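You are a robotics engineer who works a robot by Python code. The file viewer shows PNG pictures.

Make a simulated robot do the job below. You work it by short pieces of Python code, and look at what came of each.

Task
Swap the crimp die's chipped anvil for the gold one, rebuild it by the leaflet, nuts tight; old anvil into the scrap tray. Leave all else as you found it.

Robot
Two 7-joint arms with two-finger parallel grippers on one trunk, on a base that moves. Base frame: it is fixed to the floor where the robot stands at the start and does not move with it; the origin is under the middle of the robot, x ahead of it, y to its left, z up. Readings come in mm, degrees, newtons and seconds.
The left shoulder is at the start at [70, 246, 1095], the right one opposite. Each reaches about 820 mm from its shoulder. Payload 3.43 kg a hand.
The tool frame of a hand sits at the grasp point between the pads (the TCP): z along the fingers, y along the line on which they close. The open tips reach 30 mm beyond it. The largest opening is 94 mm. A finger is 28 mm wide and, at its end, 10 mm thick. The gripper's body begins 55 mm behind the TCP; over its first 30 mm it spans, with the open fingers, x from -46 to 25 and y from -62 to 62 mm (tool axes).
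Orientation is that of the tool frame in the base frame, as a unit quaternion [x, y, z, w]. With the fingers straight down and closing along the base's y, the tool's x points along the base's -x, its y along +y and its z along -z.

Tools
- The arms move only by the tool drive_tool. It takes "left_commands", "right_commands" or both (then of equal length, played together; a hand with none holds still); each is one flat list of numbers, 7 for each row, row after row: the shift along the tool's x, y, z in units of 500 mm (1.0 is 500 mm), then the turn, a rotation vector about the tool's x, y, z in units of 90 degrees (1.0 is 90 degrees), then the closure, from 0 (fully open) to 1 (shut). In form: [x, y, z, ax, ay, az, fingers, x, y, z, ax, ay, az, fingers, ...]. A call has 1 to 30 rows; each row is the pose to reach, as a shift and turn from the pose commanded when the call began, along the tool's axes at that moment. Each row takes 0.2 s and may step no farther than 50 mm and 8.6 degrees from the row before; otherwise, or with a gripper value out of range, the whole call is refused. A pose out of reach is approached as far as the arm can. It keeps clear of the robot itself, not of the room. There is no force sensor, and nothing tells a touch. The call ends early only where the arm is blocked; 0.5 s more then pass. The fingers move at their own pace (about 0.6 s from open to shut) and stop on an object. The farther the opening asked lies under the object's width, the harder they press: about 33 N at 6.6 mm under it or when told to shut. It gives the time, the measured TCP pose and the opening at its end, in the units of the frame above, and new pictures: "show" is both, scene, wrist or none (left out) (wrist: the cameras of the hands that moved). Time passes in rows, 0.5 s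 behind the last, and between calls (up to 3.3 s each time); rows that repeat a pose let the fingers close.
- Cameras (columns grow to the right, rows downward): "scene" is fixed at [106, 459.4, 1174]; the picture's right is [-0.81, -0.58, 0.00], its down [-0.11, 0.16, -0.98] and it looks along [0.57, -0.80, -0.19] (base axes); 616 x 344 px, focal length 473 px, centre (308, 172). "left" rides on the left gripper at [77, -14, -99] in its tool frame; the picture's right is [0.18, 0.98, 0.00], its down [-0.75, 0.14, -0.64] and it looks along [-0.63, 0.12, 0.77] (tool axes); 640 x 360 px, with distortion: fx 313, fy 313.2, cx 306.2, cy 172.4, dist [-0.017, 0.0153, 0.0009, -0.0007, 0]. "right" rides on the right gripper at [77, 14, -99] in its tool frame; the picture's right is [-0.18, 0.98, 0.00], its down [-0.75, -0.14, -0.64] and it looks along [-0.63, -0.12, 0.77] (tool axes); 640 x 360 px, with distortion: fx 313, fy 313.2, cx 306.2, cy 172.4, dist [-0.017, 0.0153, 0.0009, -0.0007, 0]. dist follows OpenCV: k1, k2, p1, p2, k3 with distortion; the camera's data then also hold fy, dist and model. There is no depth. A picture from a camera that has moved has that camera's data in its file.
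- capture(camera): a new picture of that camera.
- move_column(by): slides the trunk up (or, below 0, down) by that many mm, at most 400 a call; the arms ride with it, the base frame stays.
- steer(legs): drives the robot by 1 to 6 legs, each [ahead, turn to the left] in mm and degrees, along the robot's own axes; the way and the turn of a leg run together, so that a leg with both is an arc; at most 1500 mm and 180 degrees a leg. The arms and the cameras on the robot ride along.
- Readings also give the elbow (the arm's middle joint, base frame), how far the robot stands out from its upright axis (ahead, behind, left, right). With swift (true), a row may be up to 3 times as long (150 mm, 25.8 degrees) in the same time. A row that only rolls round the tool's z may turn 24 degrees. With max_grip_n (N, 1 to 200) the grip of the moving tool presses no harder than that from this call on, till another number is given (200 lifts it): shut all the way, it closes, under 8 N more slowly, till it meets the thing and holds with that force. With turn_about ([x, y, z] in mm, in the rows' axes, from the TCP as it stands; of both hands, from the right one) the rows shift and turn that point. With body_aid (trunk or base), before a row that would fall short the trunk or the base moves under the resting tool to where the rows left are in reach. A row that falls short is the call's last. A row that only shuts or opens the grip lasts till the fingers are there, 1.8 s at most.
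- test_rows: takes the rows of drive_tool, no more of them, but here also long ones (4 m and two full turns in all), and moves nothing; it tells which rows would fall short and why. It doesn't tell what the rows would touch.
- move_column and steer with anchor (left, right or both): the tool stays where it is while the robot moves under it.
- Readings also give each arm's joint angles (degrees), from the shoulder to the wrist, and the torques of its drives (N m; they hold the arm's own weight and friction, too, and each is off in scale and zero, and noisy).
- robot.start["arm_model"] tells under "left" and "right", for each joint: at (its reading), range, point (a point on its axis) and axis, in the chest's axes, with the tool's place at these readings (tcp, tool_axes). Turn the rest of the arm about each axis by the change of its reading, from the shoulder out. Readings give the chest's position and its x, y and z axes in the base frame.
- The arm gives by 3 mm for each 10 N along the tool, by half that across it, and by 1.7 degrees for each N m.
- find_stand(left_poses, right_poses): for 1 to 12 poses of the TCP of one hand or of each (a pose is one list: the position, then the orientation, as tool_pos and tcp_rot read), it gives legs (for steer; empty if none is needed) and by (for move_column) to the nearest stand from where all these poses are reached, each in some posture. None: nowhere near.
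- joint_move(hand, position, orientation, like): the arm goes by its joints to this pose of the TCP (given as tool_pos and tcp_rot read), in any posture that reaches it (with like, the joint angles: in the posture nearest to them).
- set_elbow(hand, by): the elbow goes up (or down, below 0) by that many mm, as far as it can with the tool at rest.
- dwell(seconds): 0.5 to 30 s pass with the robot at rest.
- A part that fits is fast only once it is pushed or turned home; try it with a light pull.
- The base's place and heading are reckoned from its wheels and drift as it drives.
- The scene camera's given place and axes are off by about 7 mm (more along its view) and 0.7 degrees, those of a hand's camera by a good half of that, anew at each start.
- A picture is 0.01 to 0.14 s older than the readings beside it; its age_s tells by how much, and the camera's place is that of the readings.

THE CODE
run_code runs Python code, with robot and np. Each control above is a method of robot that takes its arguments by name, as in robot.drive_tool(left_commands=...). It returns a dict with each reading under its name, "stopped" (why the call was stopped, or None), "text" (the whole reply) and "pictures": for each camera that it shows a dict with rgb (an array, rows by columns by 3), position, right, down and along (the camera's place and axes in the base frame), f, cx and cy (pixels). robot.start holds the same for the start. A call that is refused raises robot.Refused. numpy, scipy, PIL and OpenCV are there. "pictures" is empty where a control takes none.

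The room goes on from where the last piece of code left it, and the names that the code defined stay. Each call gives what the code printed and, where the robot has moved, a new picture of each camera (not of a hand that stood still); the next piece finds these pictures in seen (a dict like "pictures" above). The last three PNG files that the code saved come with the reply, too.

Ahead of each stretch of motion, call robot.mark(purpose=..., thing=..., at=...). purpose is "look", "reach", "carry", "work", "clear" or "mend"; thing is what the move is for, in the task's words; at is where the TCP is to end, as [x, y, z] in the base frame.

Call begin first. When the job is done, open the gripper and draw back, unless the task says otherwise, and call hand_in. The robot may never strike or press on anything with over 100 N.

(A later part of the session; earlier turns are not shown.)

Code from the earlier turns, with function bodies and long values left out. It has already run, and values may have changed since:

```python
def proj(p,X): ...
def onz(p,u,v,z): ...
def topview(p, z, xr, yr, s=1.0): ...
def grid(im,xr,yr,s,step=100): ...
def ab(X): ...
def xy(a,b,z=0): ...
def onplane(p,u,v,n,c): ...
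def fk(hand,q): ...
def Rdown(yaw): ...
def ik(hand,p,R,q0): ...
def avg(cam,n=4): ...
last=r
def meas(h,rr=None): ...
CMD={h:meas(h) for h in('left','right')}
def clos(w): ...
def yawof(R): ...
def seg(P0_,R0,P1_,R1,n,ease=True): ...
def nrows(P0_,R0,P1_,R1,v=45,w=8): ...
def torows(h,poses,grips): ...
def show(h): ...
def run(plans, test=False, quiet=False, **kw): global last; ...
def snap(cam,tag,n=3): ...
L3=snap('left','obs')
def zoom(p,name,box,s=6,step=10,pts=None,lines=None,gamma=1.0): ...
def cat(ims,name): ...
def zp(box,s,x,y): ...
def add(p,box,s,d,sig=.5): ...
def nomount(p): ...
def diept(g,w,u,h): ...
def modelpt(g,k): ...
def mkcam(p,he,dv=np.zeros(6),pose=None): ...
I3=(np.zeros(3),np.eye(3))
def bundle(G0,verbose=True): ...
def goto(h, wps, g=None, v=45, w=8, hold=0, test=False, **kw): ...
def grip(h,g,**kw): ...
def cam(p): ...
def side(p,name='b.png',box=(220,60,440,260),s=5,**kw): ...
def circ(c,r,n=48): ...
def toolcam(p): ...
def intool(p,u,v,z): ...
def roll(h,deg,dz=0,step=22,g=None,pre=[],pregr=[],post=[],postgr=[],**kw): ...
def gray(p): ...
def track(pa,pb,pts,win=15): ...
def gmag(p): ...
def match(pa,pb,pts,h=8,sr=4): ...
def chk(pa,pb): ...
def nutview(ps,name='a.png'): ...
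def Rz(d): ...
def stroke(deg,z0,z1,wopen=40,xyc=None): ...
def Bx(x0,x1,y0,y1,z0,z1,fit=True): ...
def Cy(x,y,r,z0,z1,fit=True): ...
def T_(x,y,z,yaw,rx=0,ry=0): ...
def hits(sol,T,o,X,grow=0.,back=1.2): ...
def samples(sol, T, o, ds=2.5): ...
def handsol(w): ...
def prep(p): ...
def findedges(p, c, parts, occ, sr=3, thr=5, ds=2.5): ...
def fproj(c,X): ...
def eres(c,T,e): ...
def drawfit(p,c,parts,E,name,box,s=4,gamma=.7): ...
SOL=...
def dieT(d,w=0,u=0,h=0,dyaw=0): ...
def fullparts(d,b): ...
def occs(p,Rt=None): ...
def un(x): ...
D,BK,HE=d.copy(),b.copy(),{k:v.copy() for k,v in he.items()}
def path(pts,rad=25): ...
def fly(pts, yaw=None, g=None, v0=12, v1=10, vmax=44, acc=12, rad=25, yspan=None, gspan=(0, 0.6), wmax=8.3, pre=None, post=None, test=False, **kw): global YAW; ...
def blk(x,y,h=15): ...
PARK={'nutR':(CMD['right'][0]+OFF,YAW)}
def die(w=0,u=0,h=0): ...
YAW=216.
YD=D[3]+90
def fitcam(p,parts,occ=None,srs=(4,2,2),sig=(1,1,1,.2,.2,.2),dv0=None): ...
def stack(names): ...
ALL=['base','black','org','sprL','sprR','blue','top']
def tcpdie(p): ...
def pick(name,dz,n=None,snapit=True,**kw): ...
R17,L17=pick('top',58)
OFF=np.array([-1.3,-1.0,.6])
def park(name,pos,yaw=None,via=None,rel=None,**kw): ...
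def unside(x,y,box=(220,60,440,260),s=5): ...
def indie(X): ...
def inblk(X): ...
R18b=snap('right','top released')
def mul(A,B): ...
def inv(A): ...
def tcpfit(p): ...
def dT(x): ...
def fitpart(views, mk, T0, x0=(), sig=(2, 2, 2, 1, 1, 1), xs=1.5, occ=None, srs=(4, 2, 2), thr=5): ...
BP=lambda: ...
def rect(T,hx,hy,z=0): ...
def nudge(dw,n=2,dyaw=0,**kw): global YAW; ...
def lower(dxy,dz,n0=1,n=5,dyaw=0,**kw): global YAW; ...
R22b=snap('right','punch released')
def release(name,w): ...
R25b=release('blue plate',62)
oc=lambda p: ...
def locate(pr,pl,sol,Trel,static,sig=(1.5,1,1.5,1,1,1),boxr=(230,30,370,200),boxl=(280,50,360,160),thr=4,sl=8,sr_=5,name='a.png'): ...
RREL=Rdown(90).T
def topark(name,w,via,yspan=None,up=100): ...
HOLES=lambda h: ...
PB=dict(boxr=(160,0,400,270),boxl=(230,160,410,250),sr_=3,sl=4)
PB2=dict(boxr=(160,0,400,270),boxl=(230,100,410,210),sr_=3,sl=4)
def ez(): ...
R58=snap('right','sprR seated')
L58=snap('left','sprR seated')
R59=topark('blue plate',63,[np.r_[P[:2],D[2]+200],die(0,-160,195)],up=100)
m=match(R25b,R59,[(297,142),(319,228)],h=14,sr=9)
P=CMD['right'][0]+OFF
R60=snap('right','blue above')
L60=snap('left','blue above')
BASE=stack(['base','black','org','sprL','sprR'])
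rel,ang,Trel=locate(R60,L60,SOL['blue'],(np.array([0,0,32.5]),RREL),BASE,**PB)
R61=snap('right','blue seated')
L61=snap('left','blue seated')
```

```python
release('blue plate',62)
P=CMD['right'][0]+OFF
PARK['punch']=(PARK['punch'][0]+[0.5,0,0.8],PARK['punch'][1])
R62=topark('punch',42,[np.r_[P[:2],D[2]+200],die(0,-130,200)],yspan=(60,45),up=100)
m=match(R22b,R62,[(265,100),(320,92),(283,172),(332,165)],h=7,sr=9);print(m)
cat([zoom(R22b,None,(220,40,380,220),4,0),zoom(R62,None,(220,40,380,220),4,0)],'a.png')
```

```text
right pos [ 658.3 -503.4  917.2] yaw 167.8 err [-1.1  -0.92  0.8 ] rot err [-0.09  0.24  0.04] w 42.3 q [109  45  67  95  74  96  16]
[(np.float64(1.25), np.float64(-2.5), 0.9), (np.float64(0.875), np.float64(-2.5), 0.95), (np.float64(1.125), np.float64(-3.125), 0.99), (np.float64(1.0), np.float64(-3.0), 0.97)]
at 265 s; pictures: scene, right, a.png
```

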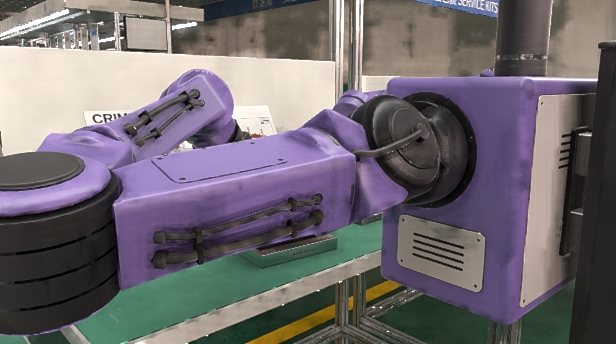

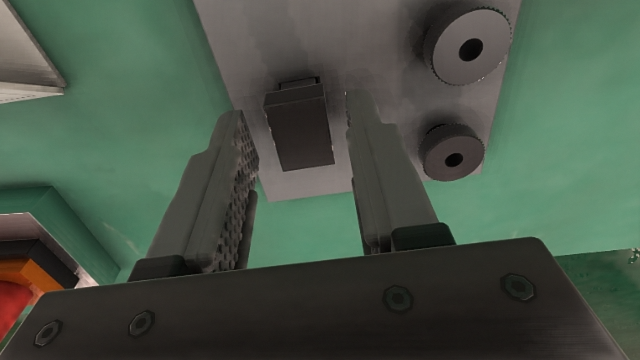

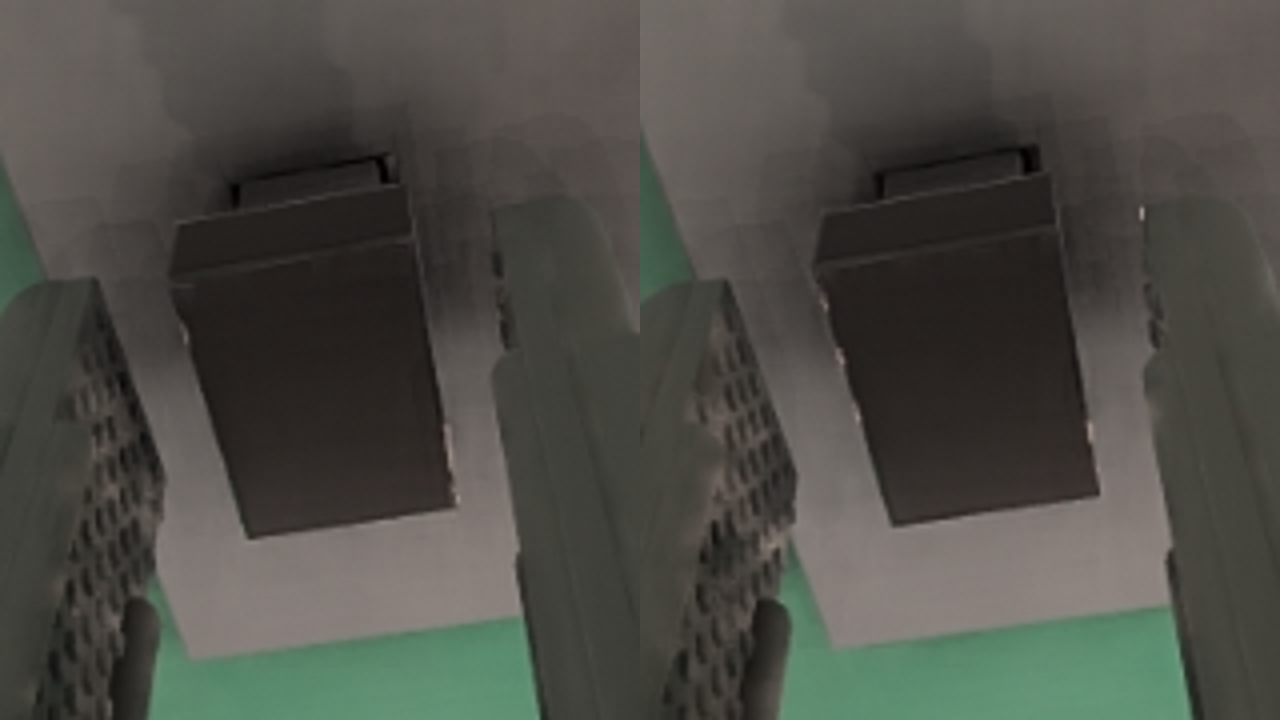

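```python
robot.mark(purpose="carry",thing="punch",at=list(die(0,0,132)))
grip('right',1.)
P=CMD['right'][0]+OFF
fly([P+[0,0,110],die(0,-130,226),die(0,0,226),die(0,0,170)],yaw=YD,yspan=(35,60),v0=6,v1=5)
R63=snap('right','punch above');L63=snap('left','punch above')
BASE=stack(['base','black','org','sprL','sprR','blue'])
rel,ang,Trel=locate(R63,L63,SOL['punch'],(np.array([0.3,0,32.3]),RREL),BASE,boxr=(230,30,370,200),boxl=(270,125,350,215))
```

```text
right pos [ 658.4 -503.7  917.2] yaw 167.8 err [-1.   -1.22  0.8 ] rot err [-0.09  0.24  0.04] w 23.3 q [109  45  67  95  74  96  16]
right pos [ 638.3 -227.5 1018.1] yaw 71.8 err [-1.38 -1.57 -0.7 ] rot err [ 0.    0.   -0.03] w 23.3 q [111   9  85  86  76 109 136]
R [ 0.17 -0.15  0.47  0.02  0.03  0.09] L [-0.31  0.18  1.29  0.07  0.14 -0.02]
tcp in die [  0.32  -0.66 169.17  90.06]
fit [-0.26  0.34 -0.04 -0.06  1.17  0.13] sd [0.15 0.17 0.21 0.43 0.51 0.5 ]
part in die [  0.03  -0.62 136.83] angles [-0.05  1.21  0.2 ]
at 270 s; pictures: scene, right, a.png
```

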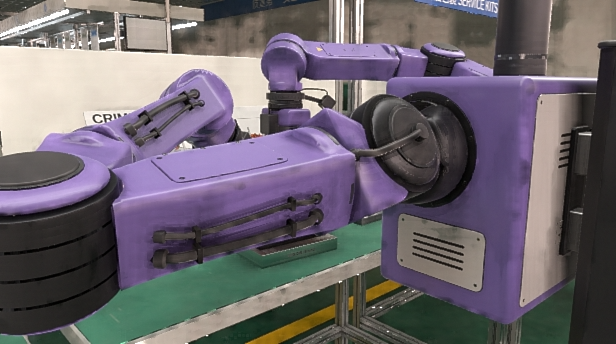

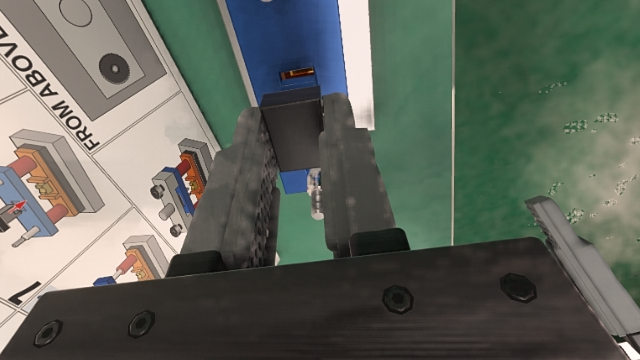

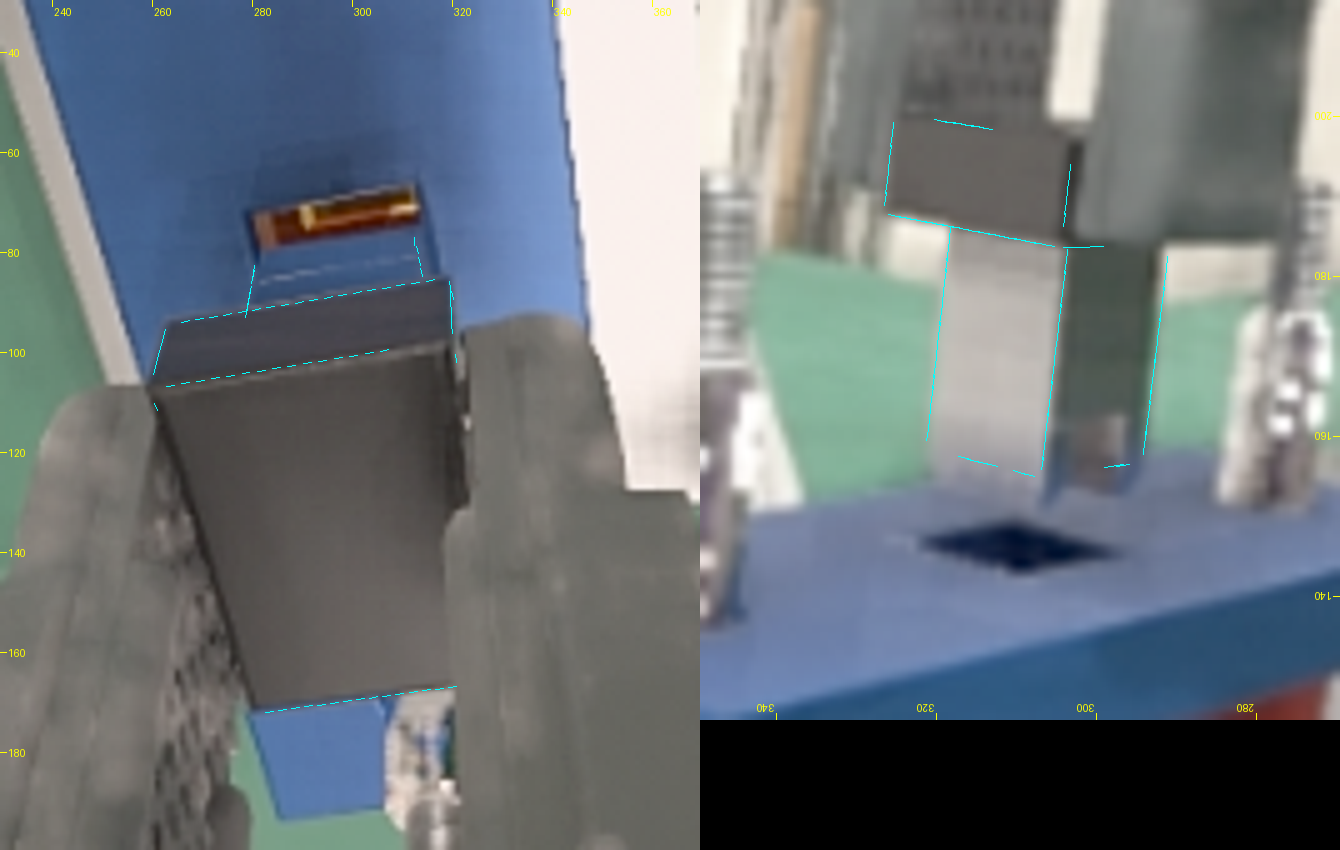

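```python
lower(Rz(D[3])@[.3,.4,0],17,n=4)
assert ez()<2.6,'jam'
robot.mark(purpose="work",thing="punch",at=list(die(0,0,132)))
lower(np.zeros(2),22,n=4)
R64=snap('right','punch seated');L64=snap('left','punch seated')
rel,ang,Trel2=locate(R64,L64,SOL['punch'],Trel,BASE,boxr=(230,30,370,200),boxl=(270,95,350,185))
```

```text
right pos [ 640.8 -226.1 1001.2] yaw 71.8 err [ 0.71 -0.46 -0.6 ] rot err [ 0.07 -0.09 -0.03] w 23.3 q [110   9  84  87  75 108 137]
[11.21, 2.75, 11.51, -3.48, 0.06, 0.12, 0.01]
right pos [ 638.8 -227.7  982.4] yaw 71.8 err [-1.29 -2.06  2.6 ] rot err [ 0.2  -0.28 -0.03] w 23.5 q [107  10  84  88  74 105 139]
[10.47, 3.11, 9.37, -2.61, -0.05, 0.23, 0.05]
R [-0.23  0.2  -0.33  0.15  0.35  0.08] L [ 0.4   0.42  1.12 -0.03  0.14  0.02]
tcp in die [  0.36  -0.48 132.66  90.05]
fit [ 0.25 -0.55  0.83  0.05  0.03 -0.26] sd [0.27 0.23 0.27 0.54 0.8  0.62]
part in die [  0.27  -0.82 101.15] angles [ 0.3   1.38 -0.07]
at 272 s; pictures: scene, right, a.png
```

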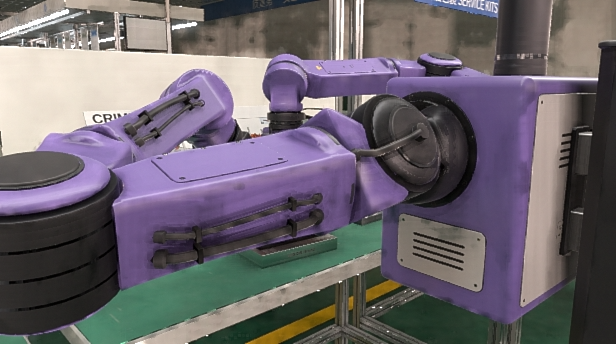

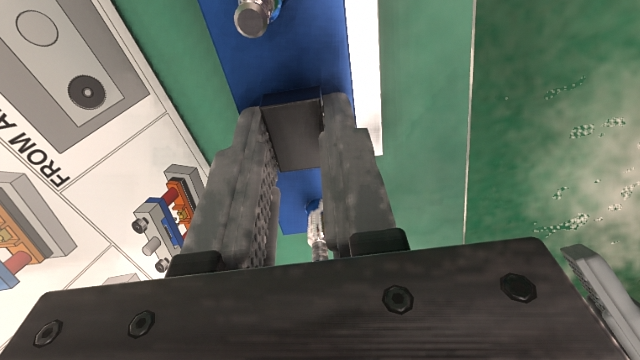

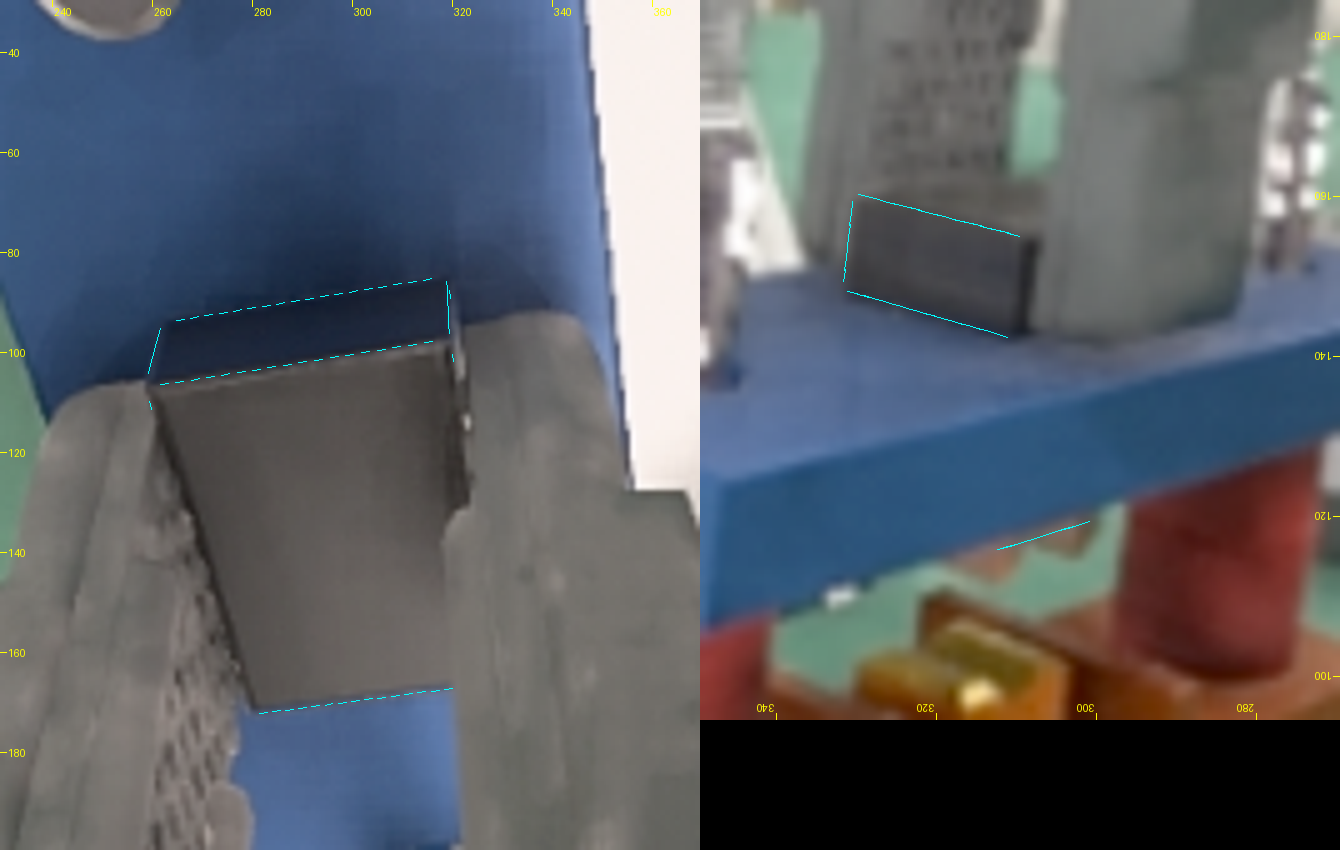

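```python
release('punch',42)
P=CMD['right'][0]+OFF
PARK['top plate']=(PARK['top plate'][0]+[0,0,0.8],PARK['top plate'][1])
R65=topark('top plate',63,[np.r_[P[:2],D[2]+200],die(0,-140,200)],up=100)
L65=snap('left','punch done')
print('punch/blue vs before',match(L17,L65,[(310,148),(329,153),(289,152),(349,115),(305,116)],h=7),'base',match(L17,L65,[(238,76),(429,60)]))
m=match(R18b,R65,[(298,200),(319,238)],h=14,sr=9);print(m)
cat([side(p,None,(240,80,400,200),4,gamma=.7) for p in(L17,L65)],'b.png')
cat([zoom(R18b,None,(160,0,420,270),2,0),zoom(R65,None,(160,0,420,270),2,0)],'a.png')
```

```text
right pos [ 672.2 -709.2  887.3] yaw 72.0 err [-1.74 -0.71  2.3 ] rot err [0.03 0.16 0.22] w 62.7 q [103  52  66  68  74  96  79]
punch/blue vs before [(np.float64(-0.75), np.float64(-0.25), 0.97), (np.float64(-0.375), np.float64(-0.125), 0.94), (np.float64(0.0), np.float64(-0.25), 0.9), (np.float64(-0.375), np.float64(-0.75), 0.97), (np.float64(0.125), np.float64(-0.25), 0.91)] base [(np.float64(0.0), np.float64(0.0), 0.93), (np.float64(0.25), np.float64(-0.125), 0.99)]
[(np.float64(-2.125), np.float64(-2.625), 0.97), (np.float64(-1.0), np.float64(-2.25), 0.98)]
at 277 s; pictures: scene, right, b.png, a.png
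```

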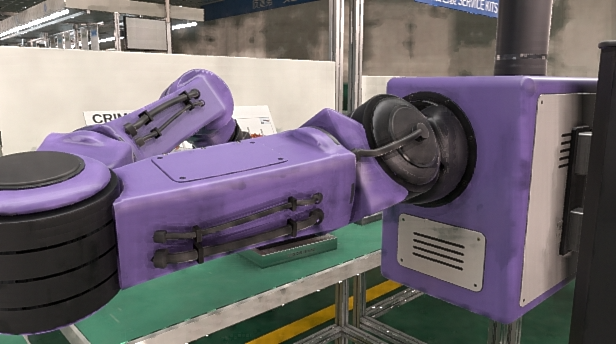

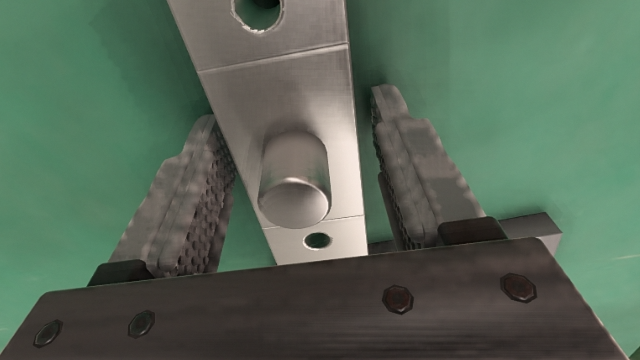

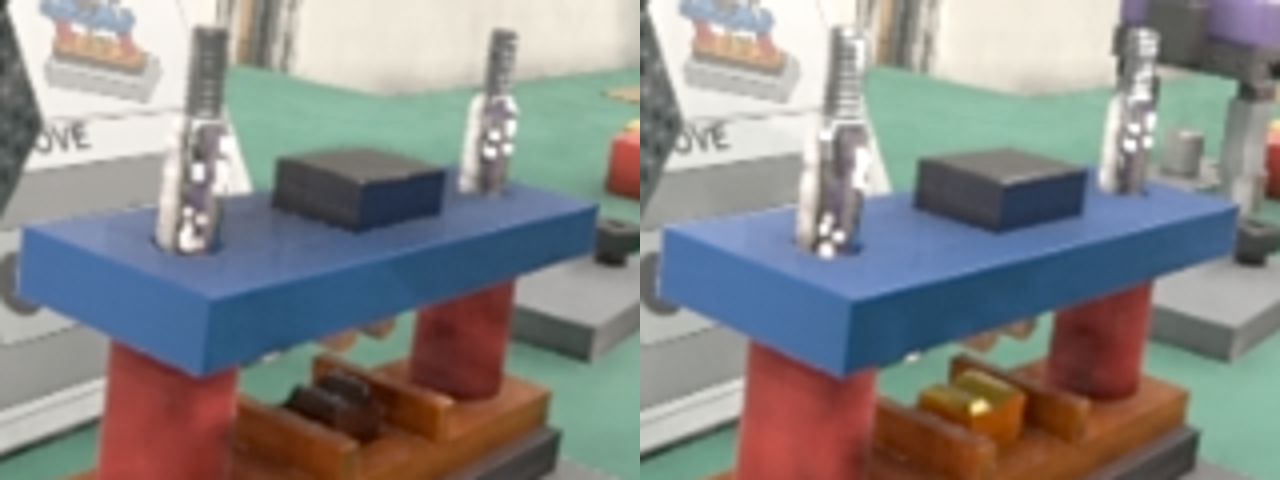

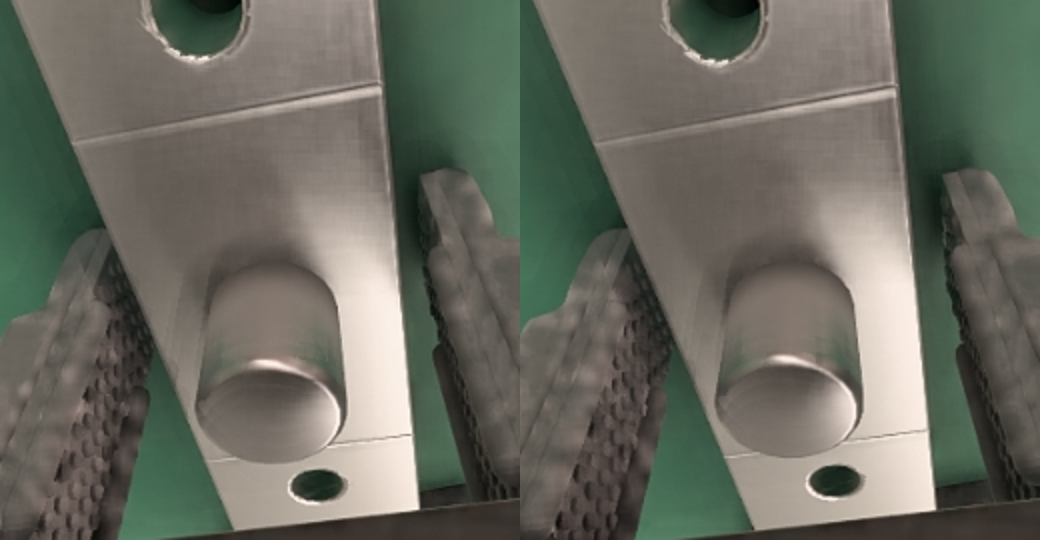

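```python
robot.mark(purpose="carry",thing="top plate",at=list(die(0,0,137)))
grip('right',1.)
P=CMD['right'][0]+OFF
fly([P+[0,0,100],die(0,-180,209),die(0,-1.5,211),die(0,-1.5,188)],v0=8,v1=5,rad=22)
R66=snap('right','top above');L66=snap('left','top above')
SOL['top2']=[Bx(-25,25,-75,-36,0,26),Bx(-25,25,36,75,0,26),Bx(-25,25,-36,36,11.5,26,0),Cy(0,0,13,26,54,0)]
BASE=stack(['base','black','org','sprL','sprR','blue'])+[([dict(s,fit=0) for s in SOL['punch']],dieT(D,h=100))]
rel,ang,Trel=locate(R66,L66,SOL['top2'],(np.array([-1.8,0,37.5]),RREL),BASE,**PB)
```

```text
right pos [ 672.1 -709.3  887.1] yaw 72.0 err [-1.84 -0.81  2.1 ] rot err [0.03 0.16 0.22] w 49.7 q [103  52  66  68  74  96  79]
right pos [ 637.3 -228.5 1037.7] yaw 72.0 err [-1.91 -1.15  0.9 ] rot err [0.03 0.16 0.22] w 49.7 q [113   9  85  85  77 111 134]
R [ 0.39 -0.13 -0.06 -0.02 -0.05 -0.01] L [ 0.39  0.28  1.17  0.06  0.13 -0.09]
tcp in die [ -0.12  -1.83 188.24  90.22]
fit [-0.1   0.01  1.12 -0.12  0.33 -0.36] sd [0.13 0.25 0.11 0.09 0.31 0.09]
part in die [ -0.3   -0.04 151.86] angles [-0.14  0.44 -0.14]
at 282 s; pictures: scene, right, a.png
```

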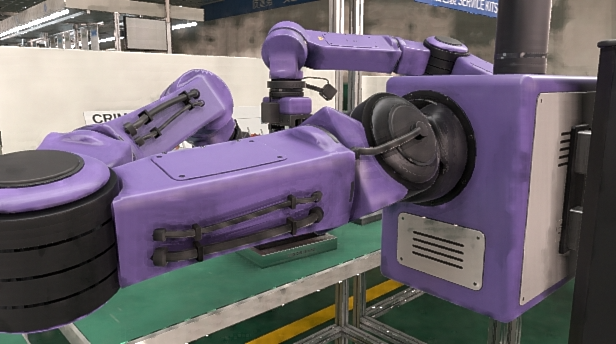

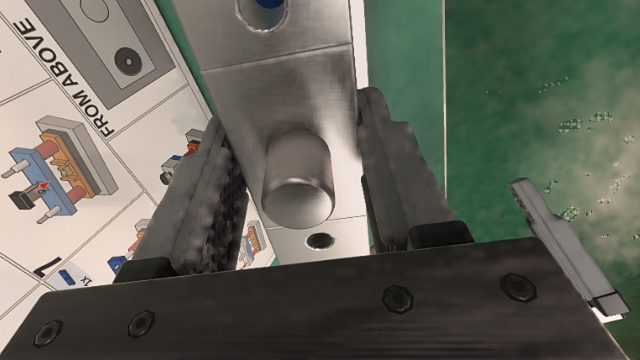

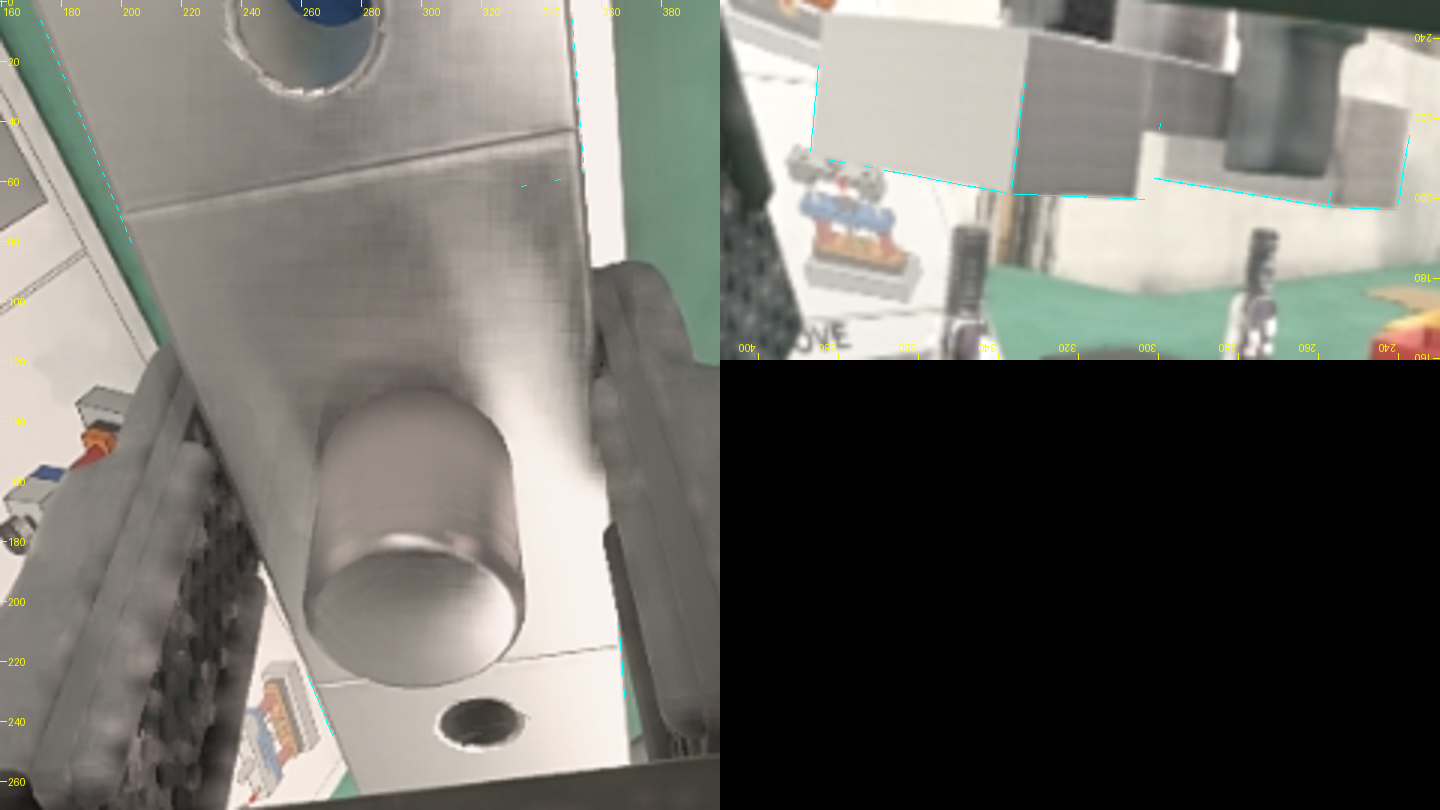

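```python
lower(Rz(D[3])@[.1,0,0],37,n=7)
assert ez()<3,'jam'
robot.mark(purpose="work",thing="top plate",at=list(die(0,-1.5,137)))
lower(np.zeros(2),16.3,n=3)
R67=snap('right','top seated');L67=snap('left','top seated')
rel,ang,Trel2=locate(R67,L67,SOL['top2'],Trel,BASE,**dict(PB2,boxl=(230,90,410,220)))
```

```text
right pos [ 638.8 -227.9 1000.3] yaw 72.0 err [-0.5  -0.52  0.5 ] rot err [0.03 0.16 0.22] w 49.7 q [109  10  84  88  75 107 137]
[12.11, 4.31, 13.51, -3.46, -0.11, -0.01, 0.01]
right pos [ 638.  -228.9  986.4] yaw 72.0 err [-1.3  -1.52  2.9 ] rot err [0.   0.   0.22] w 49.7 q [108  10  83  88  74 106 138]
[10.86, 3.03, 11.5, -3.11, 0.09, -0.04, -0.01]
R [-0.25  0.08  0.04  0.01  0.02  0.01] L [ 0.4  -0.1   0.88  0.05  0.05  0.02]
tcp in die [  0.    -1.99 137.04  90.23]
fit [ 0.18  0.36 -0.72  0.14 -0.58  0.12] sd [0.13 0.3  0.12 0.11 0.26 0.1 ]
part in die [ 0.05  0.17 99.94] angles [ 0.03 -0.23 -0.01]
at 285 s; pictures: scene, right, a.png
```

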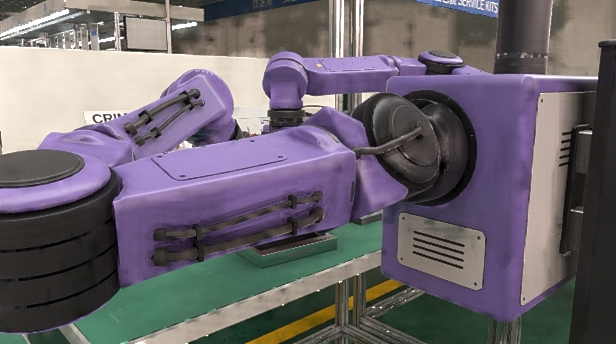

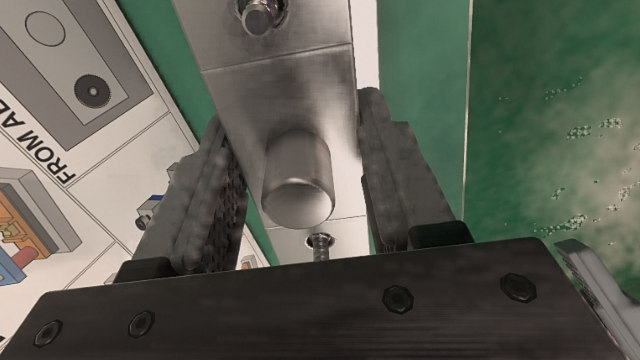

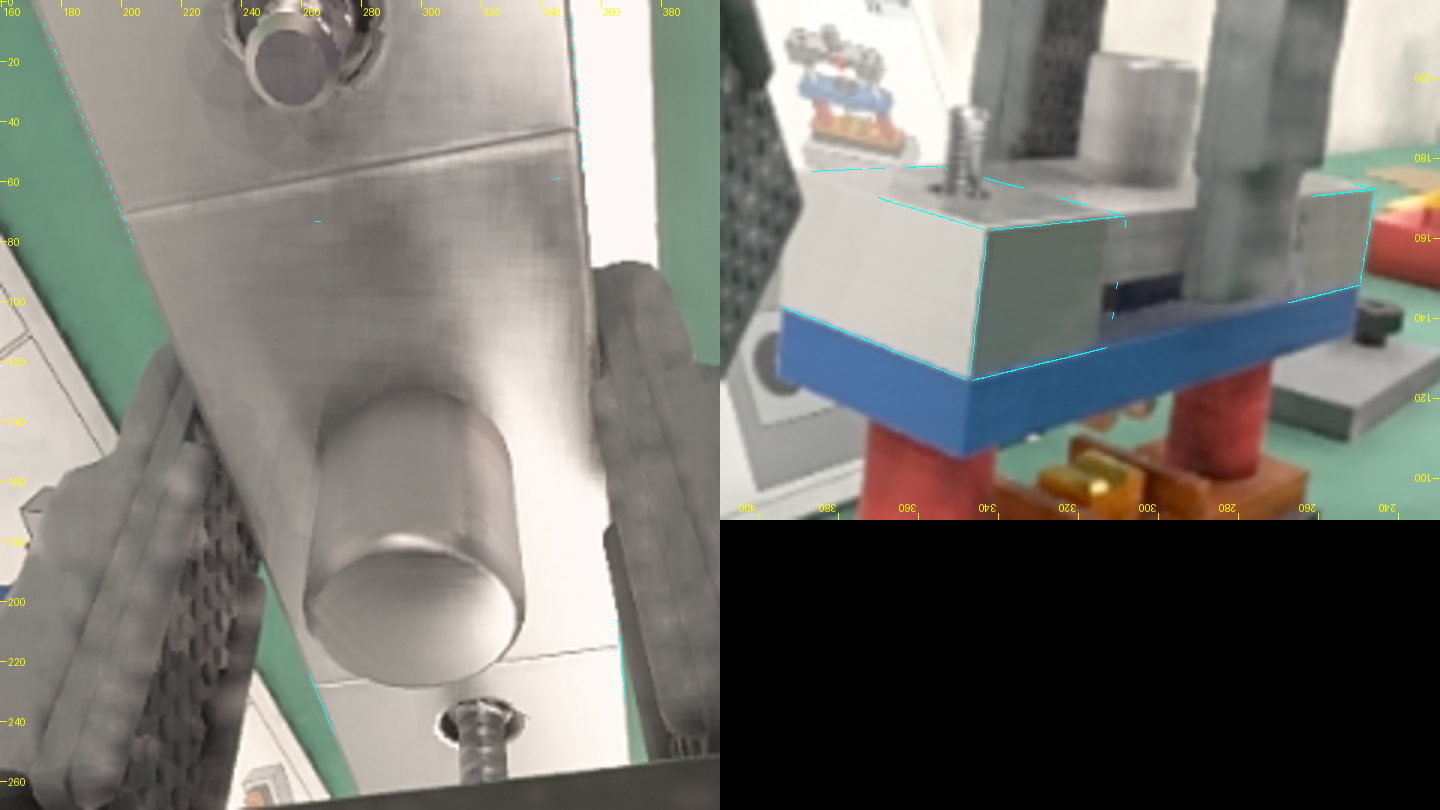

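```python
print(fitcam(R62,BP(),occ=[([Bx(-18,18,-13,13,19,62)],R62['tcp'])]))
NUT=[Cy(0,0,8,0,10,0),Cy(0,0,14.4,10,20),dict(Cy(0,0,4.25,20,20.01),hole=True)]
NW={}
for k,uv in(('L',(471,49)),('R',(454,160))):
    X=onz(cam(R62),*uv,D[2]+35)
    T,x,E,sd=fitpart([(R62,cam(R62))],lambda x:NUT,(X-[0,0,20],np.eye(3)),sig=(2,2,.2,.1,.1,.1))
    NW[k]=T[0];print(k,T[0],inblk(T[0]),x)
release('top plate',62)
robot.mark(purpose="reach",thing="left nut",at=list(NW['L']+[0,0,36]))
P=CMD['right'][0]+OFF
fly([np.r_[P[:2],D[2]+205],die(0,-130,205),NW['L']+[0,0,120],NW['L']+[0,0,36]],yaw=190,yspan=(45,40),g=clos(42),gspan=(.25,.7),v1=6)
R68=snap('right','nutL regrasp');L68=snap('left','top done')
print('stack vs before',match(L3,L68,[(349,115),(343,162),(252,140),(305,195),(359,25)],h=7),'base',match(L3,L68,[(238,76),(429,60)]))
def nutintool(p,z=36,x0=0):
    c=toolcam(p);T,x,E,sd=fitpart([(p,c)],lambda x:NUT,(np.array([x0,0,z]),RREL),sig=(2,2,1,.3,.3,.1),occ=lambda p:[(handsol(p['w']),I3)],srs=(5,3,2),thr=3)
    return T,E
T,E=nutintool(R68);print('nut in tool',T[0]);drawfit(R68,toolcam(R68),[(NUT,T)],E,'a.png',(240,80,360,200),6);
```

```text
[ 0.33  0.6  -1.1   0.08 -0.02  0.02]
L [ 663.76 -576.75  864.31] [  0.12 -38.8   14.91] [-0.34  0.25 -0.09  0.01 -0.01  0.  ]
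R [ 611.04 -565.4   864.4 ] [-53.81 -38.86  15.  ] [ 0.45  0.16 -0.    0.   -0.02  0.  ]
right pos [ 664.  -575.6  900. ] yaw -169.8 err [-1.06  0.15  0.29] rot err [-0.02  0.23  0.21] w 42.2 q [109  49  64  89  74  94 -16]
stack vs before [(np.float64(-0.375), np.float64(-0.375), 0.98), (np.float64(0.25), np.float64(0.5), 0.85), (np.float64(-1.125), np.float64(0.875), 0.3), (np.float64(-0.125), np.float64(0.125), 0.98), (np.float64(0.125), np.float64(0.625), 0.99)] base [(np.float64(-0.375), np.float64(0.5), 0.91), (np.float64(0.25), np.float64(0.25), 0.99)]
nut in tool [-0.14  1.04 34.27]
at 290 s; pictures: scene, right, a.png
```

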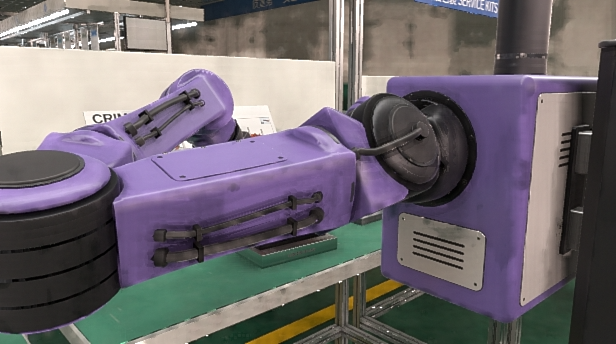

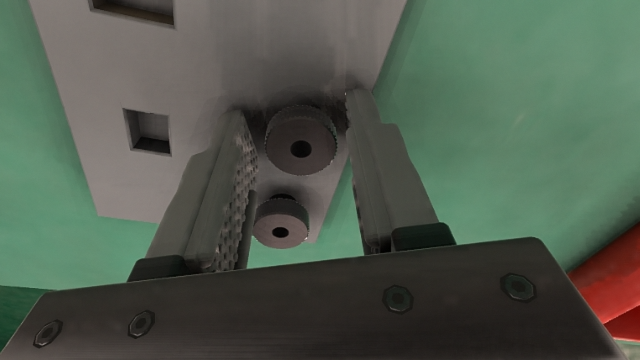

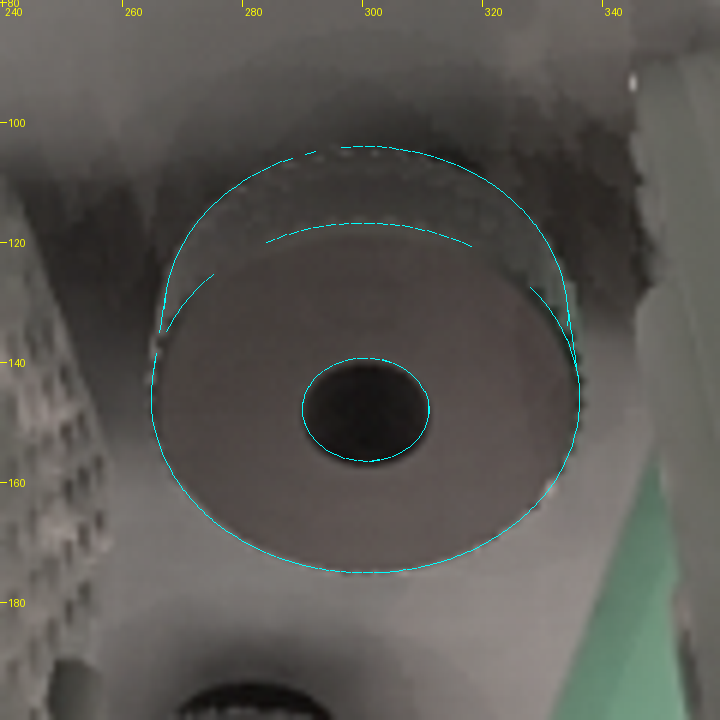

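```python
robot.mark(purpose="carry",thing="left nut",at=list(die(0,55,168)))
grip('right',1.)
P=CMD['right'][0]+OFF
pts=[P+[0,0,110],die(0,-100,212),die(0.7,54.7,212),die(0.7,54.7,185)]
t=fly(pts,yaw=330,yspan=(30,25),v0=8,v1=5,rad=22,test=True);assert 'every row' in t['text']
fly(pts,yaw=330,yspan=(30,25),v0=8,v1=5,rad=22)
R69=snap('right','nutL above');L69=snap('left','nutL above')
BASE=stack(ALL)
NUT2=[Cy(0,0,8,0,10),Cy(0,0,14.4,10,20),dict(Cy(0,0,4.25,20,20.01),hole=True)]
rel,ang,Trel=locate(R69,L69,NUT2,(np.array([0,0,35]),Rdown(YAW-D[3]).T),BASE,boxr=(230,40,370,200),boxl=(310,160,380,250),sig=(1.5,1.5,1,.7,.7,.1))
print(Trel[0])
```

```text
right pos [ 664.3 -575.7  899.8] yaw -169.8 err [-0.76  0.05  0.09] rot err [-0.01  0.11  0.21] w 28.9 q [108  49  64  89  74  94 -16]
every row is in reach
right pos [ 655.5 -175.  1033.3] yaw -29.8 err [-1.93 -0.82 -0.5 ] rot err [-0.03 -0.11  0.2 ] w 28.9 q [ 119   -3   78   73   88  104 -124]
R [-0.84 -0.01  0.17 -0.02 -0.11 -0.13] L [ 0.41 -0.32  1.06  0.11  0.17  0.08]
tcp in die [ -0.74  54.41 184.07 -11.73]
fit [ 1.03 -0.18  0.36  0.29  0.33  0.  ] sd [0.17 0.2  0.17 0.56 0.51 0.1 ]
part in die [  0.42  54.25 149.43] angles [0.31 0.11 0.07]
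[-1.04  0.04 34.64]
at 296 s; pictures: scene, right, a.png
```

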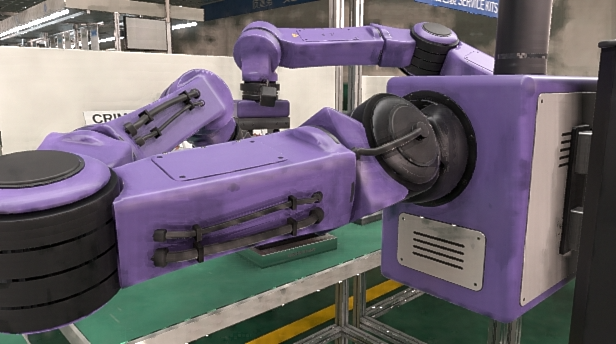

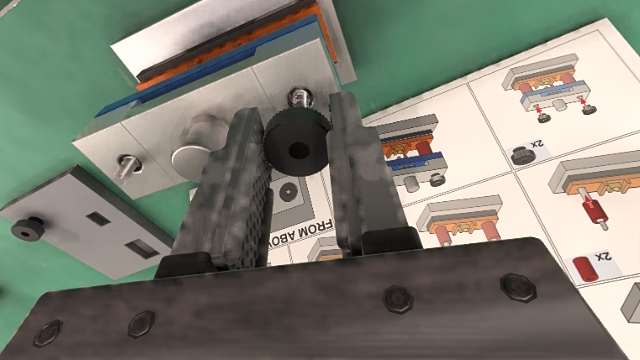

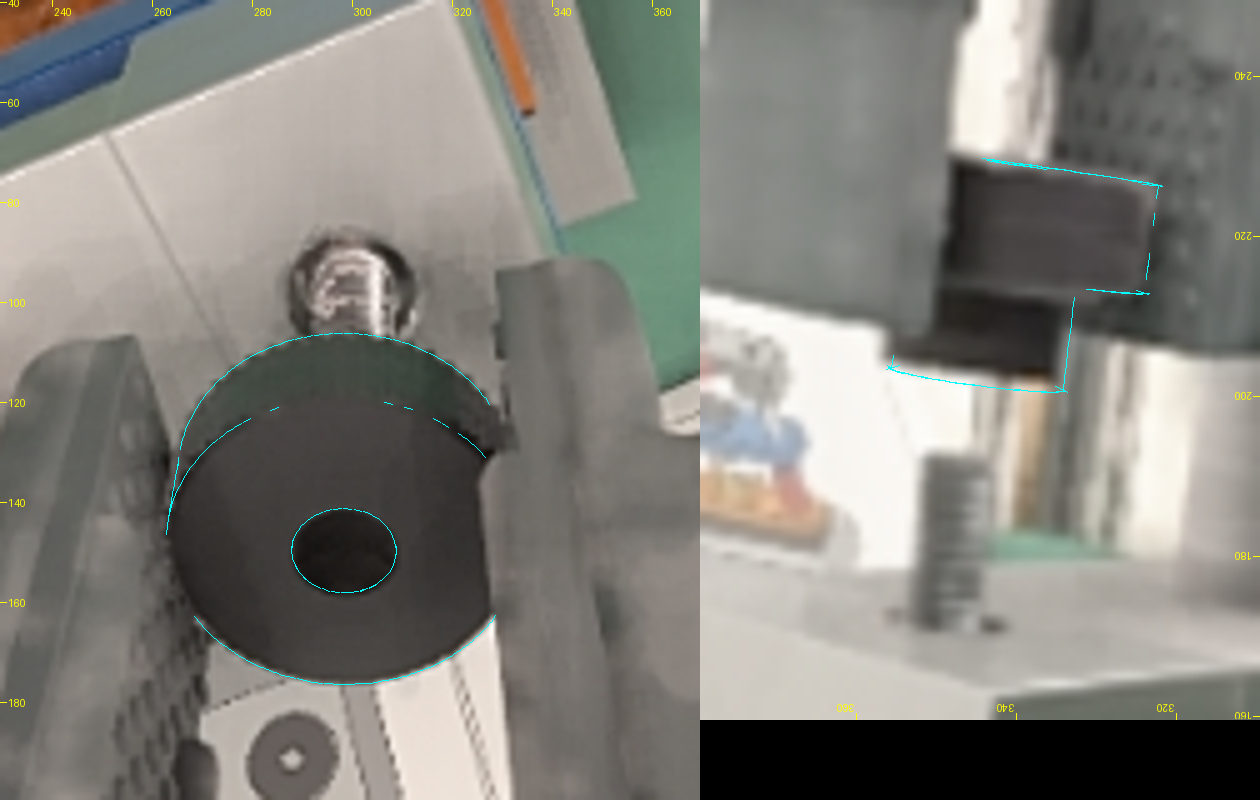

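```python
print(last['right_joint torques'])
lower(Rz(D[3])@[-.3,.6,0],12.5,n=4)
assert ez()<2.5,'stuck on the tip'
lower(np.zeros(2),7,n=2)
R70=snap('right','nutL on');L70=snap('left','nutL on')
rel,ang,Trel2=locate(R70,L70,NUT2,Trel,BASE,boxr=(230,40,370,200),boxl=(310,150,380,240),sig=(1.5,1.5,1,.7,.7,.1))
```

```text
[10.89, 7.33, 10.02, -4.65, -0.05, -0.1, 0.09]
right pos [ 656.2 -173.6 1025.8] yaw -30.0 err [-1.13 -0.08  4.5 ] rot err [ 0.1  -0.5  -0.02] w 28.9 q [ 118   -3   78   73   88  103 -124]
[8.26, 4.17, 6.4, -2.04, 0.21, 0.42, 0.02]
Traceback (most recent call last):
  File "code79", line 4, in <module>
    assert ez()<2.5,'stuck on the tip'
           ^^^^^^^^
AssertionError: stuck on the tip
at 297 s; pictures: scene, right
```

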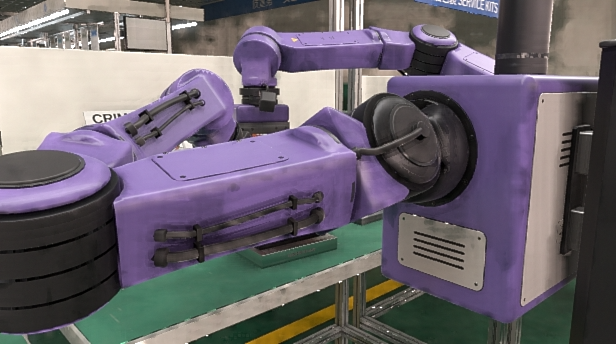

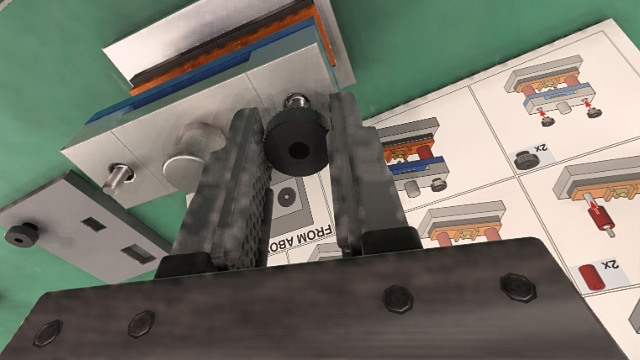

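```python
R70=snap('right','nutL tip');L70=snap('left','nutL tip')
rel,ang,Trel2=locate(R70,L70,NUT2,Trel,BASE,boxr=(250,60,350,190),boxl=(315,160,375,235),sig=(1.5,1.5,1,.7,.7,.1),sr_=7,sl=11)
print(Trel2[0])
c=cam(R70);cl=cam(L70)
ls=lambda c:[proj(c,circ(die(0,55,h),r)) for h,r in((126,7.4),(143,4),(134,4))]
cat([zoom(R70,None,(270,80,330,130),10,10,lines=ls(c),gamma=.6),zoom(L70,None,(320,160,370,215),11,10,lines=ls(cl),gamma=.6).rotate(180)],'b.png')
```

```text
R [-0.57 -0.3  -0.01 -0.12 -0.   -0.08] L [ 0.74 -0.81  0.26  0.02  0.18  0.08]
tcp in die [ -0.17  55.76 176.39 -11.9 ]
fit [ 0.1   0.11 -0.14  0.45  0.01  0.  ] sd [0.18 0.19 0.14 0.54 0.5  0.1 ]
part in die [  1.25  55.77 141.62] angles [ 0.87 -0.15 -0.1 ]
[-1.12  0.16 34.78]
at 297 s; pictures: a.png, b.png
```

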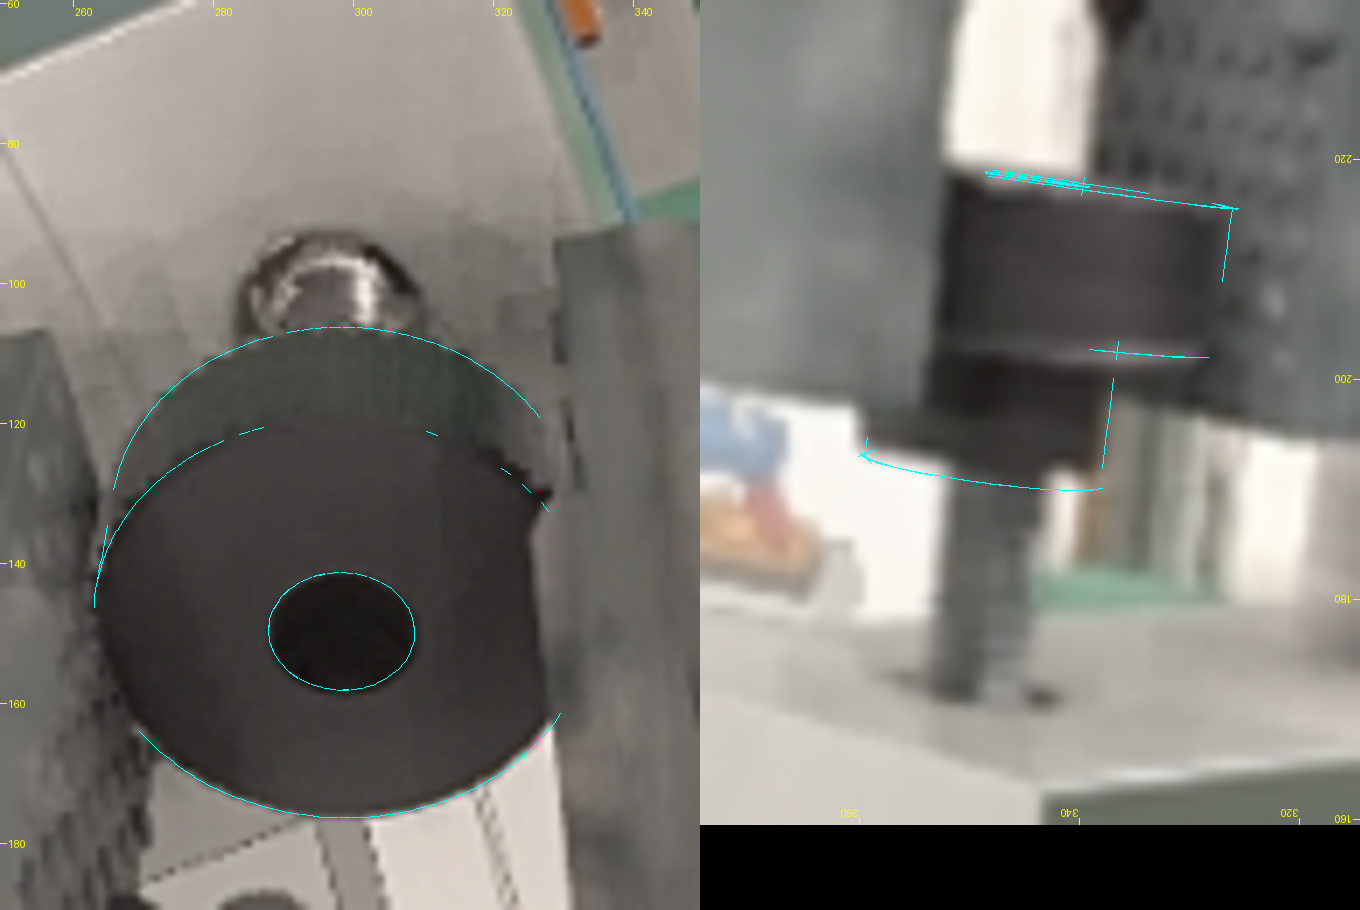

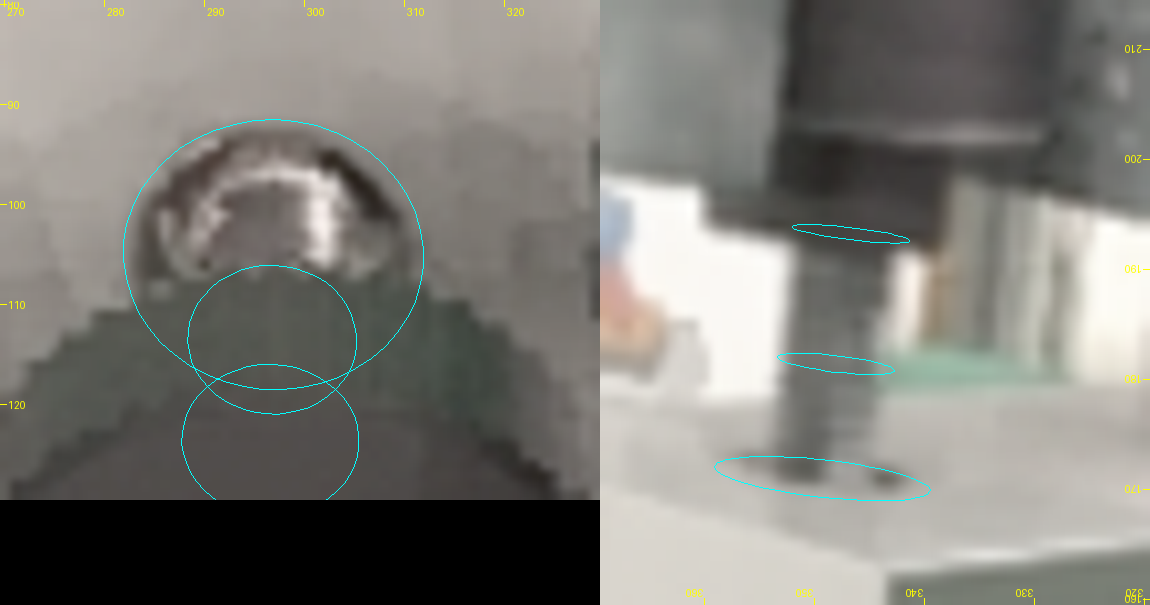

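```python
robot.mark(purpose="mend",thing="left nut",at=list(die(-1.2,55,168)))
P,R=CMD['right'];d_=Rz(D[3])@[-1.2,-.6,0]
ps=[(P+d_*.5+[0,0,3],R),(P+d_+[0,0,3],R),(P+d_+[0,0,1.5],R),(P+d_,R)]
run({'right':(ps,[1.]*4)});print(last['right_joint torques'])
R71=snap('right','nutL try2');L71=snap('left','nutL try2')
rel,ang,Trel2=locate(R71,L71,NUT2,Trel,BASE,boxr=(250,60,350,190),boxl=(315,160,375,235),sig=(1.5,1.5,1,.7,.7,.1),sr_=7,sl=11)
```

```text
right pos [ 653.7 -174.5 1021.1] yaw -30.0 err [-2.3  -0.79 -0.2 ] rot err [ 0.02 -0.36 -0.02] w 28.9 q [ 118   -3   78   74   88  103 -123]
[10.4, 6.67, 9.81, -4.05, -0.04, 0.15, 0.05]
R [-0.18 -0.24 -0.32  0.03  0.03  0.01] L [ 0.82 -0.46 -0.5   0.12  0.16 -0.05]
tcp in die [ -1.91  54.31 171.37 -11.8 ]
fit [ 0.66 -0.21 -1.05  0.19  0.46  0.  ] sd [0.16 0.2  0.15 0.54 0.49 0.1 ]
part in die [ -0.04  54.03 135.68] angles [ 0.63  0.48 -0.  ]
at 298 s; pictures: scene, right, a.png
```

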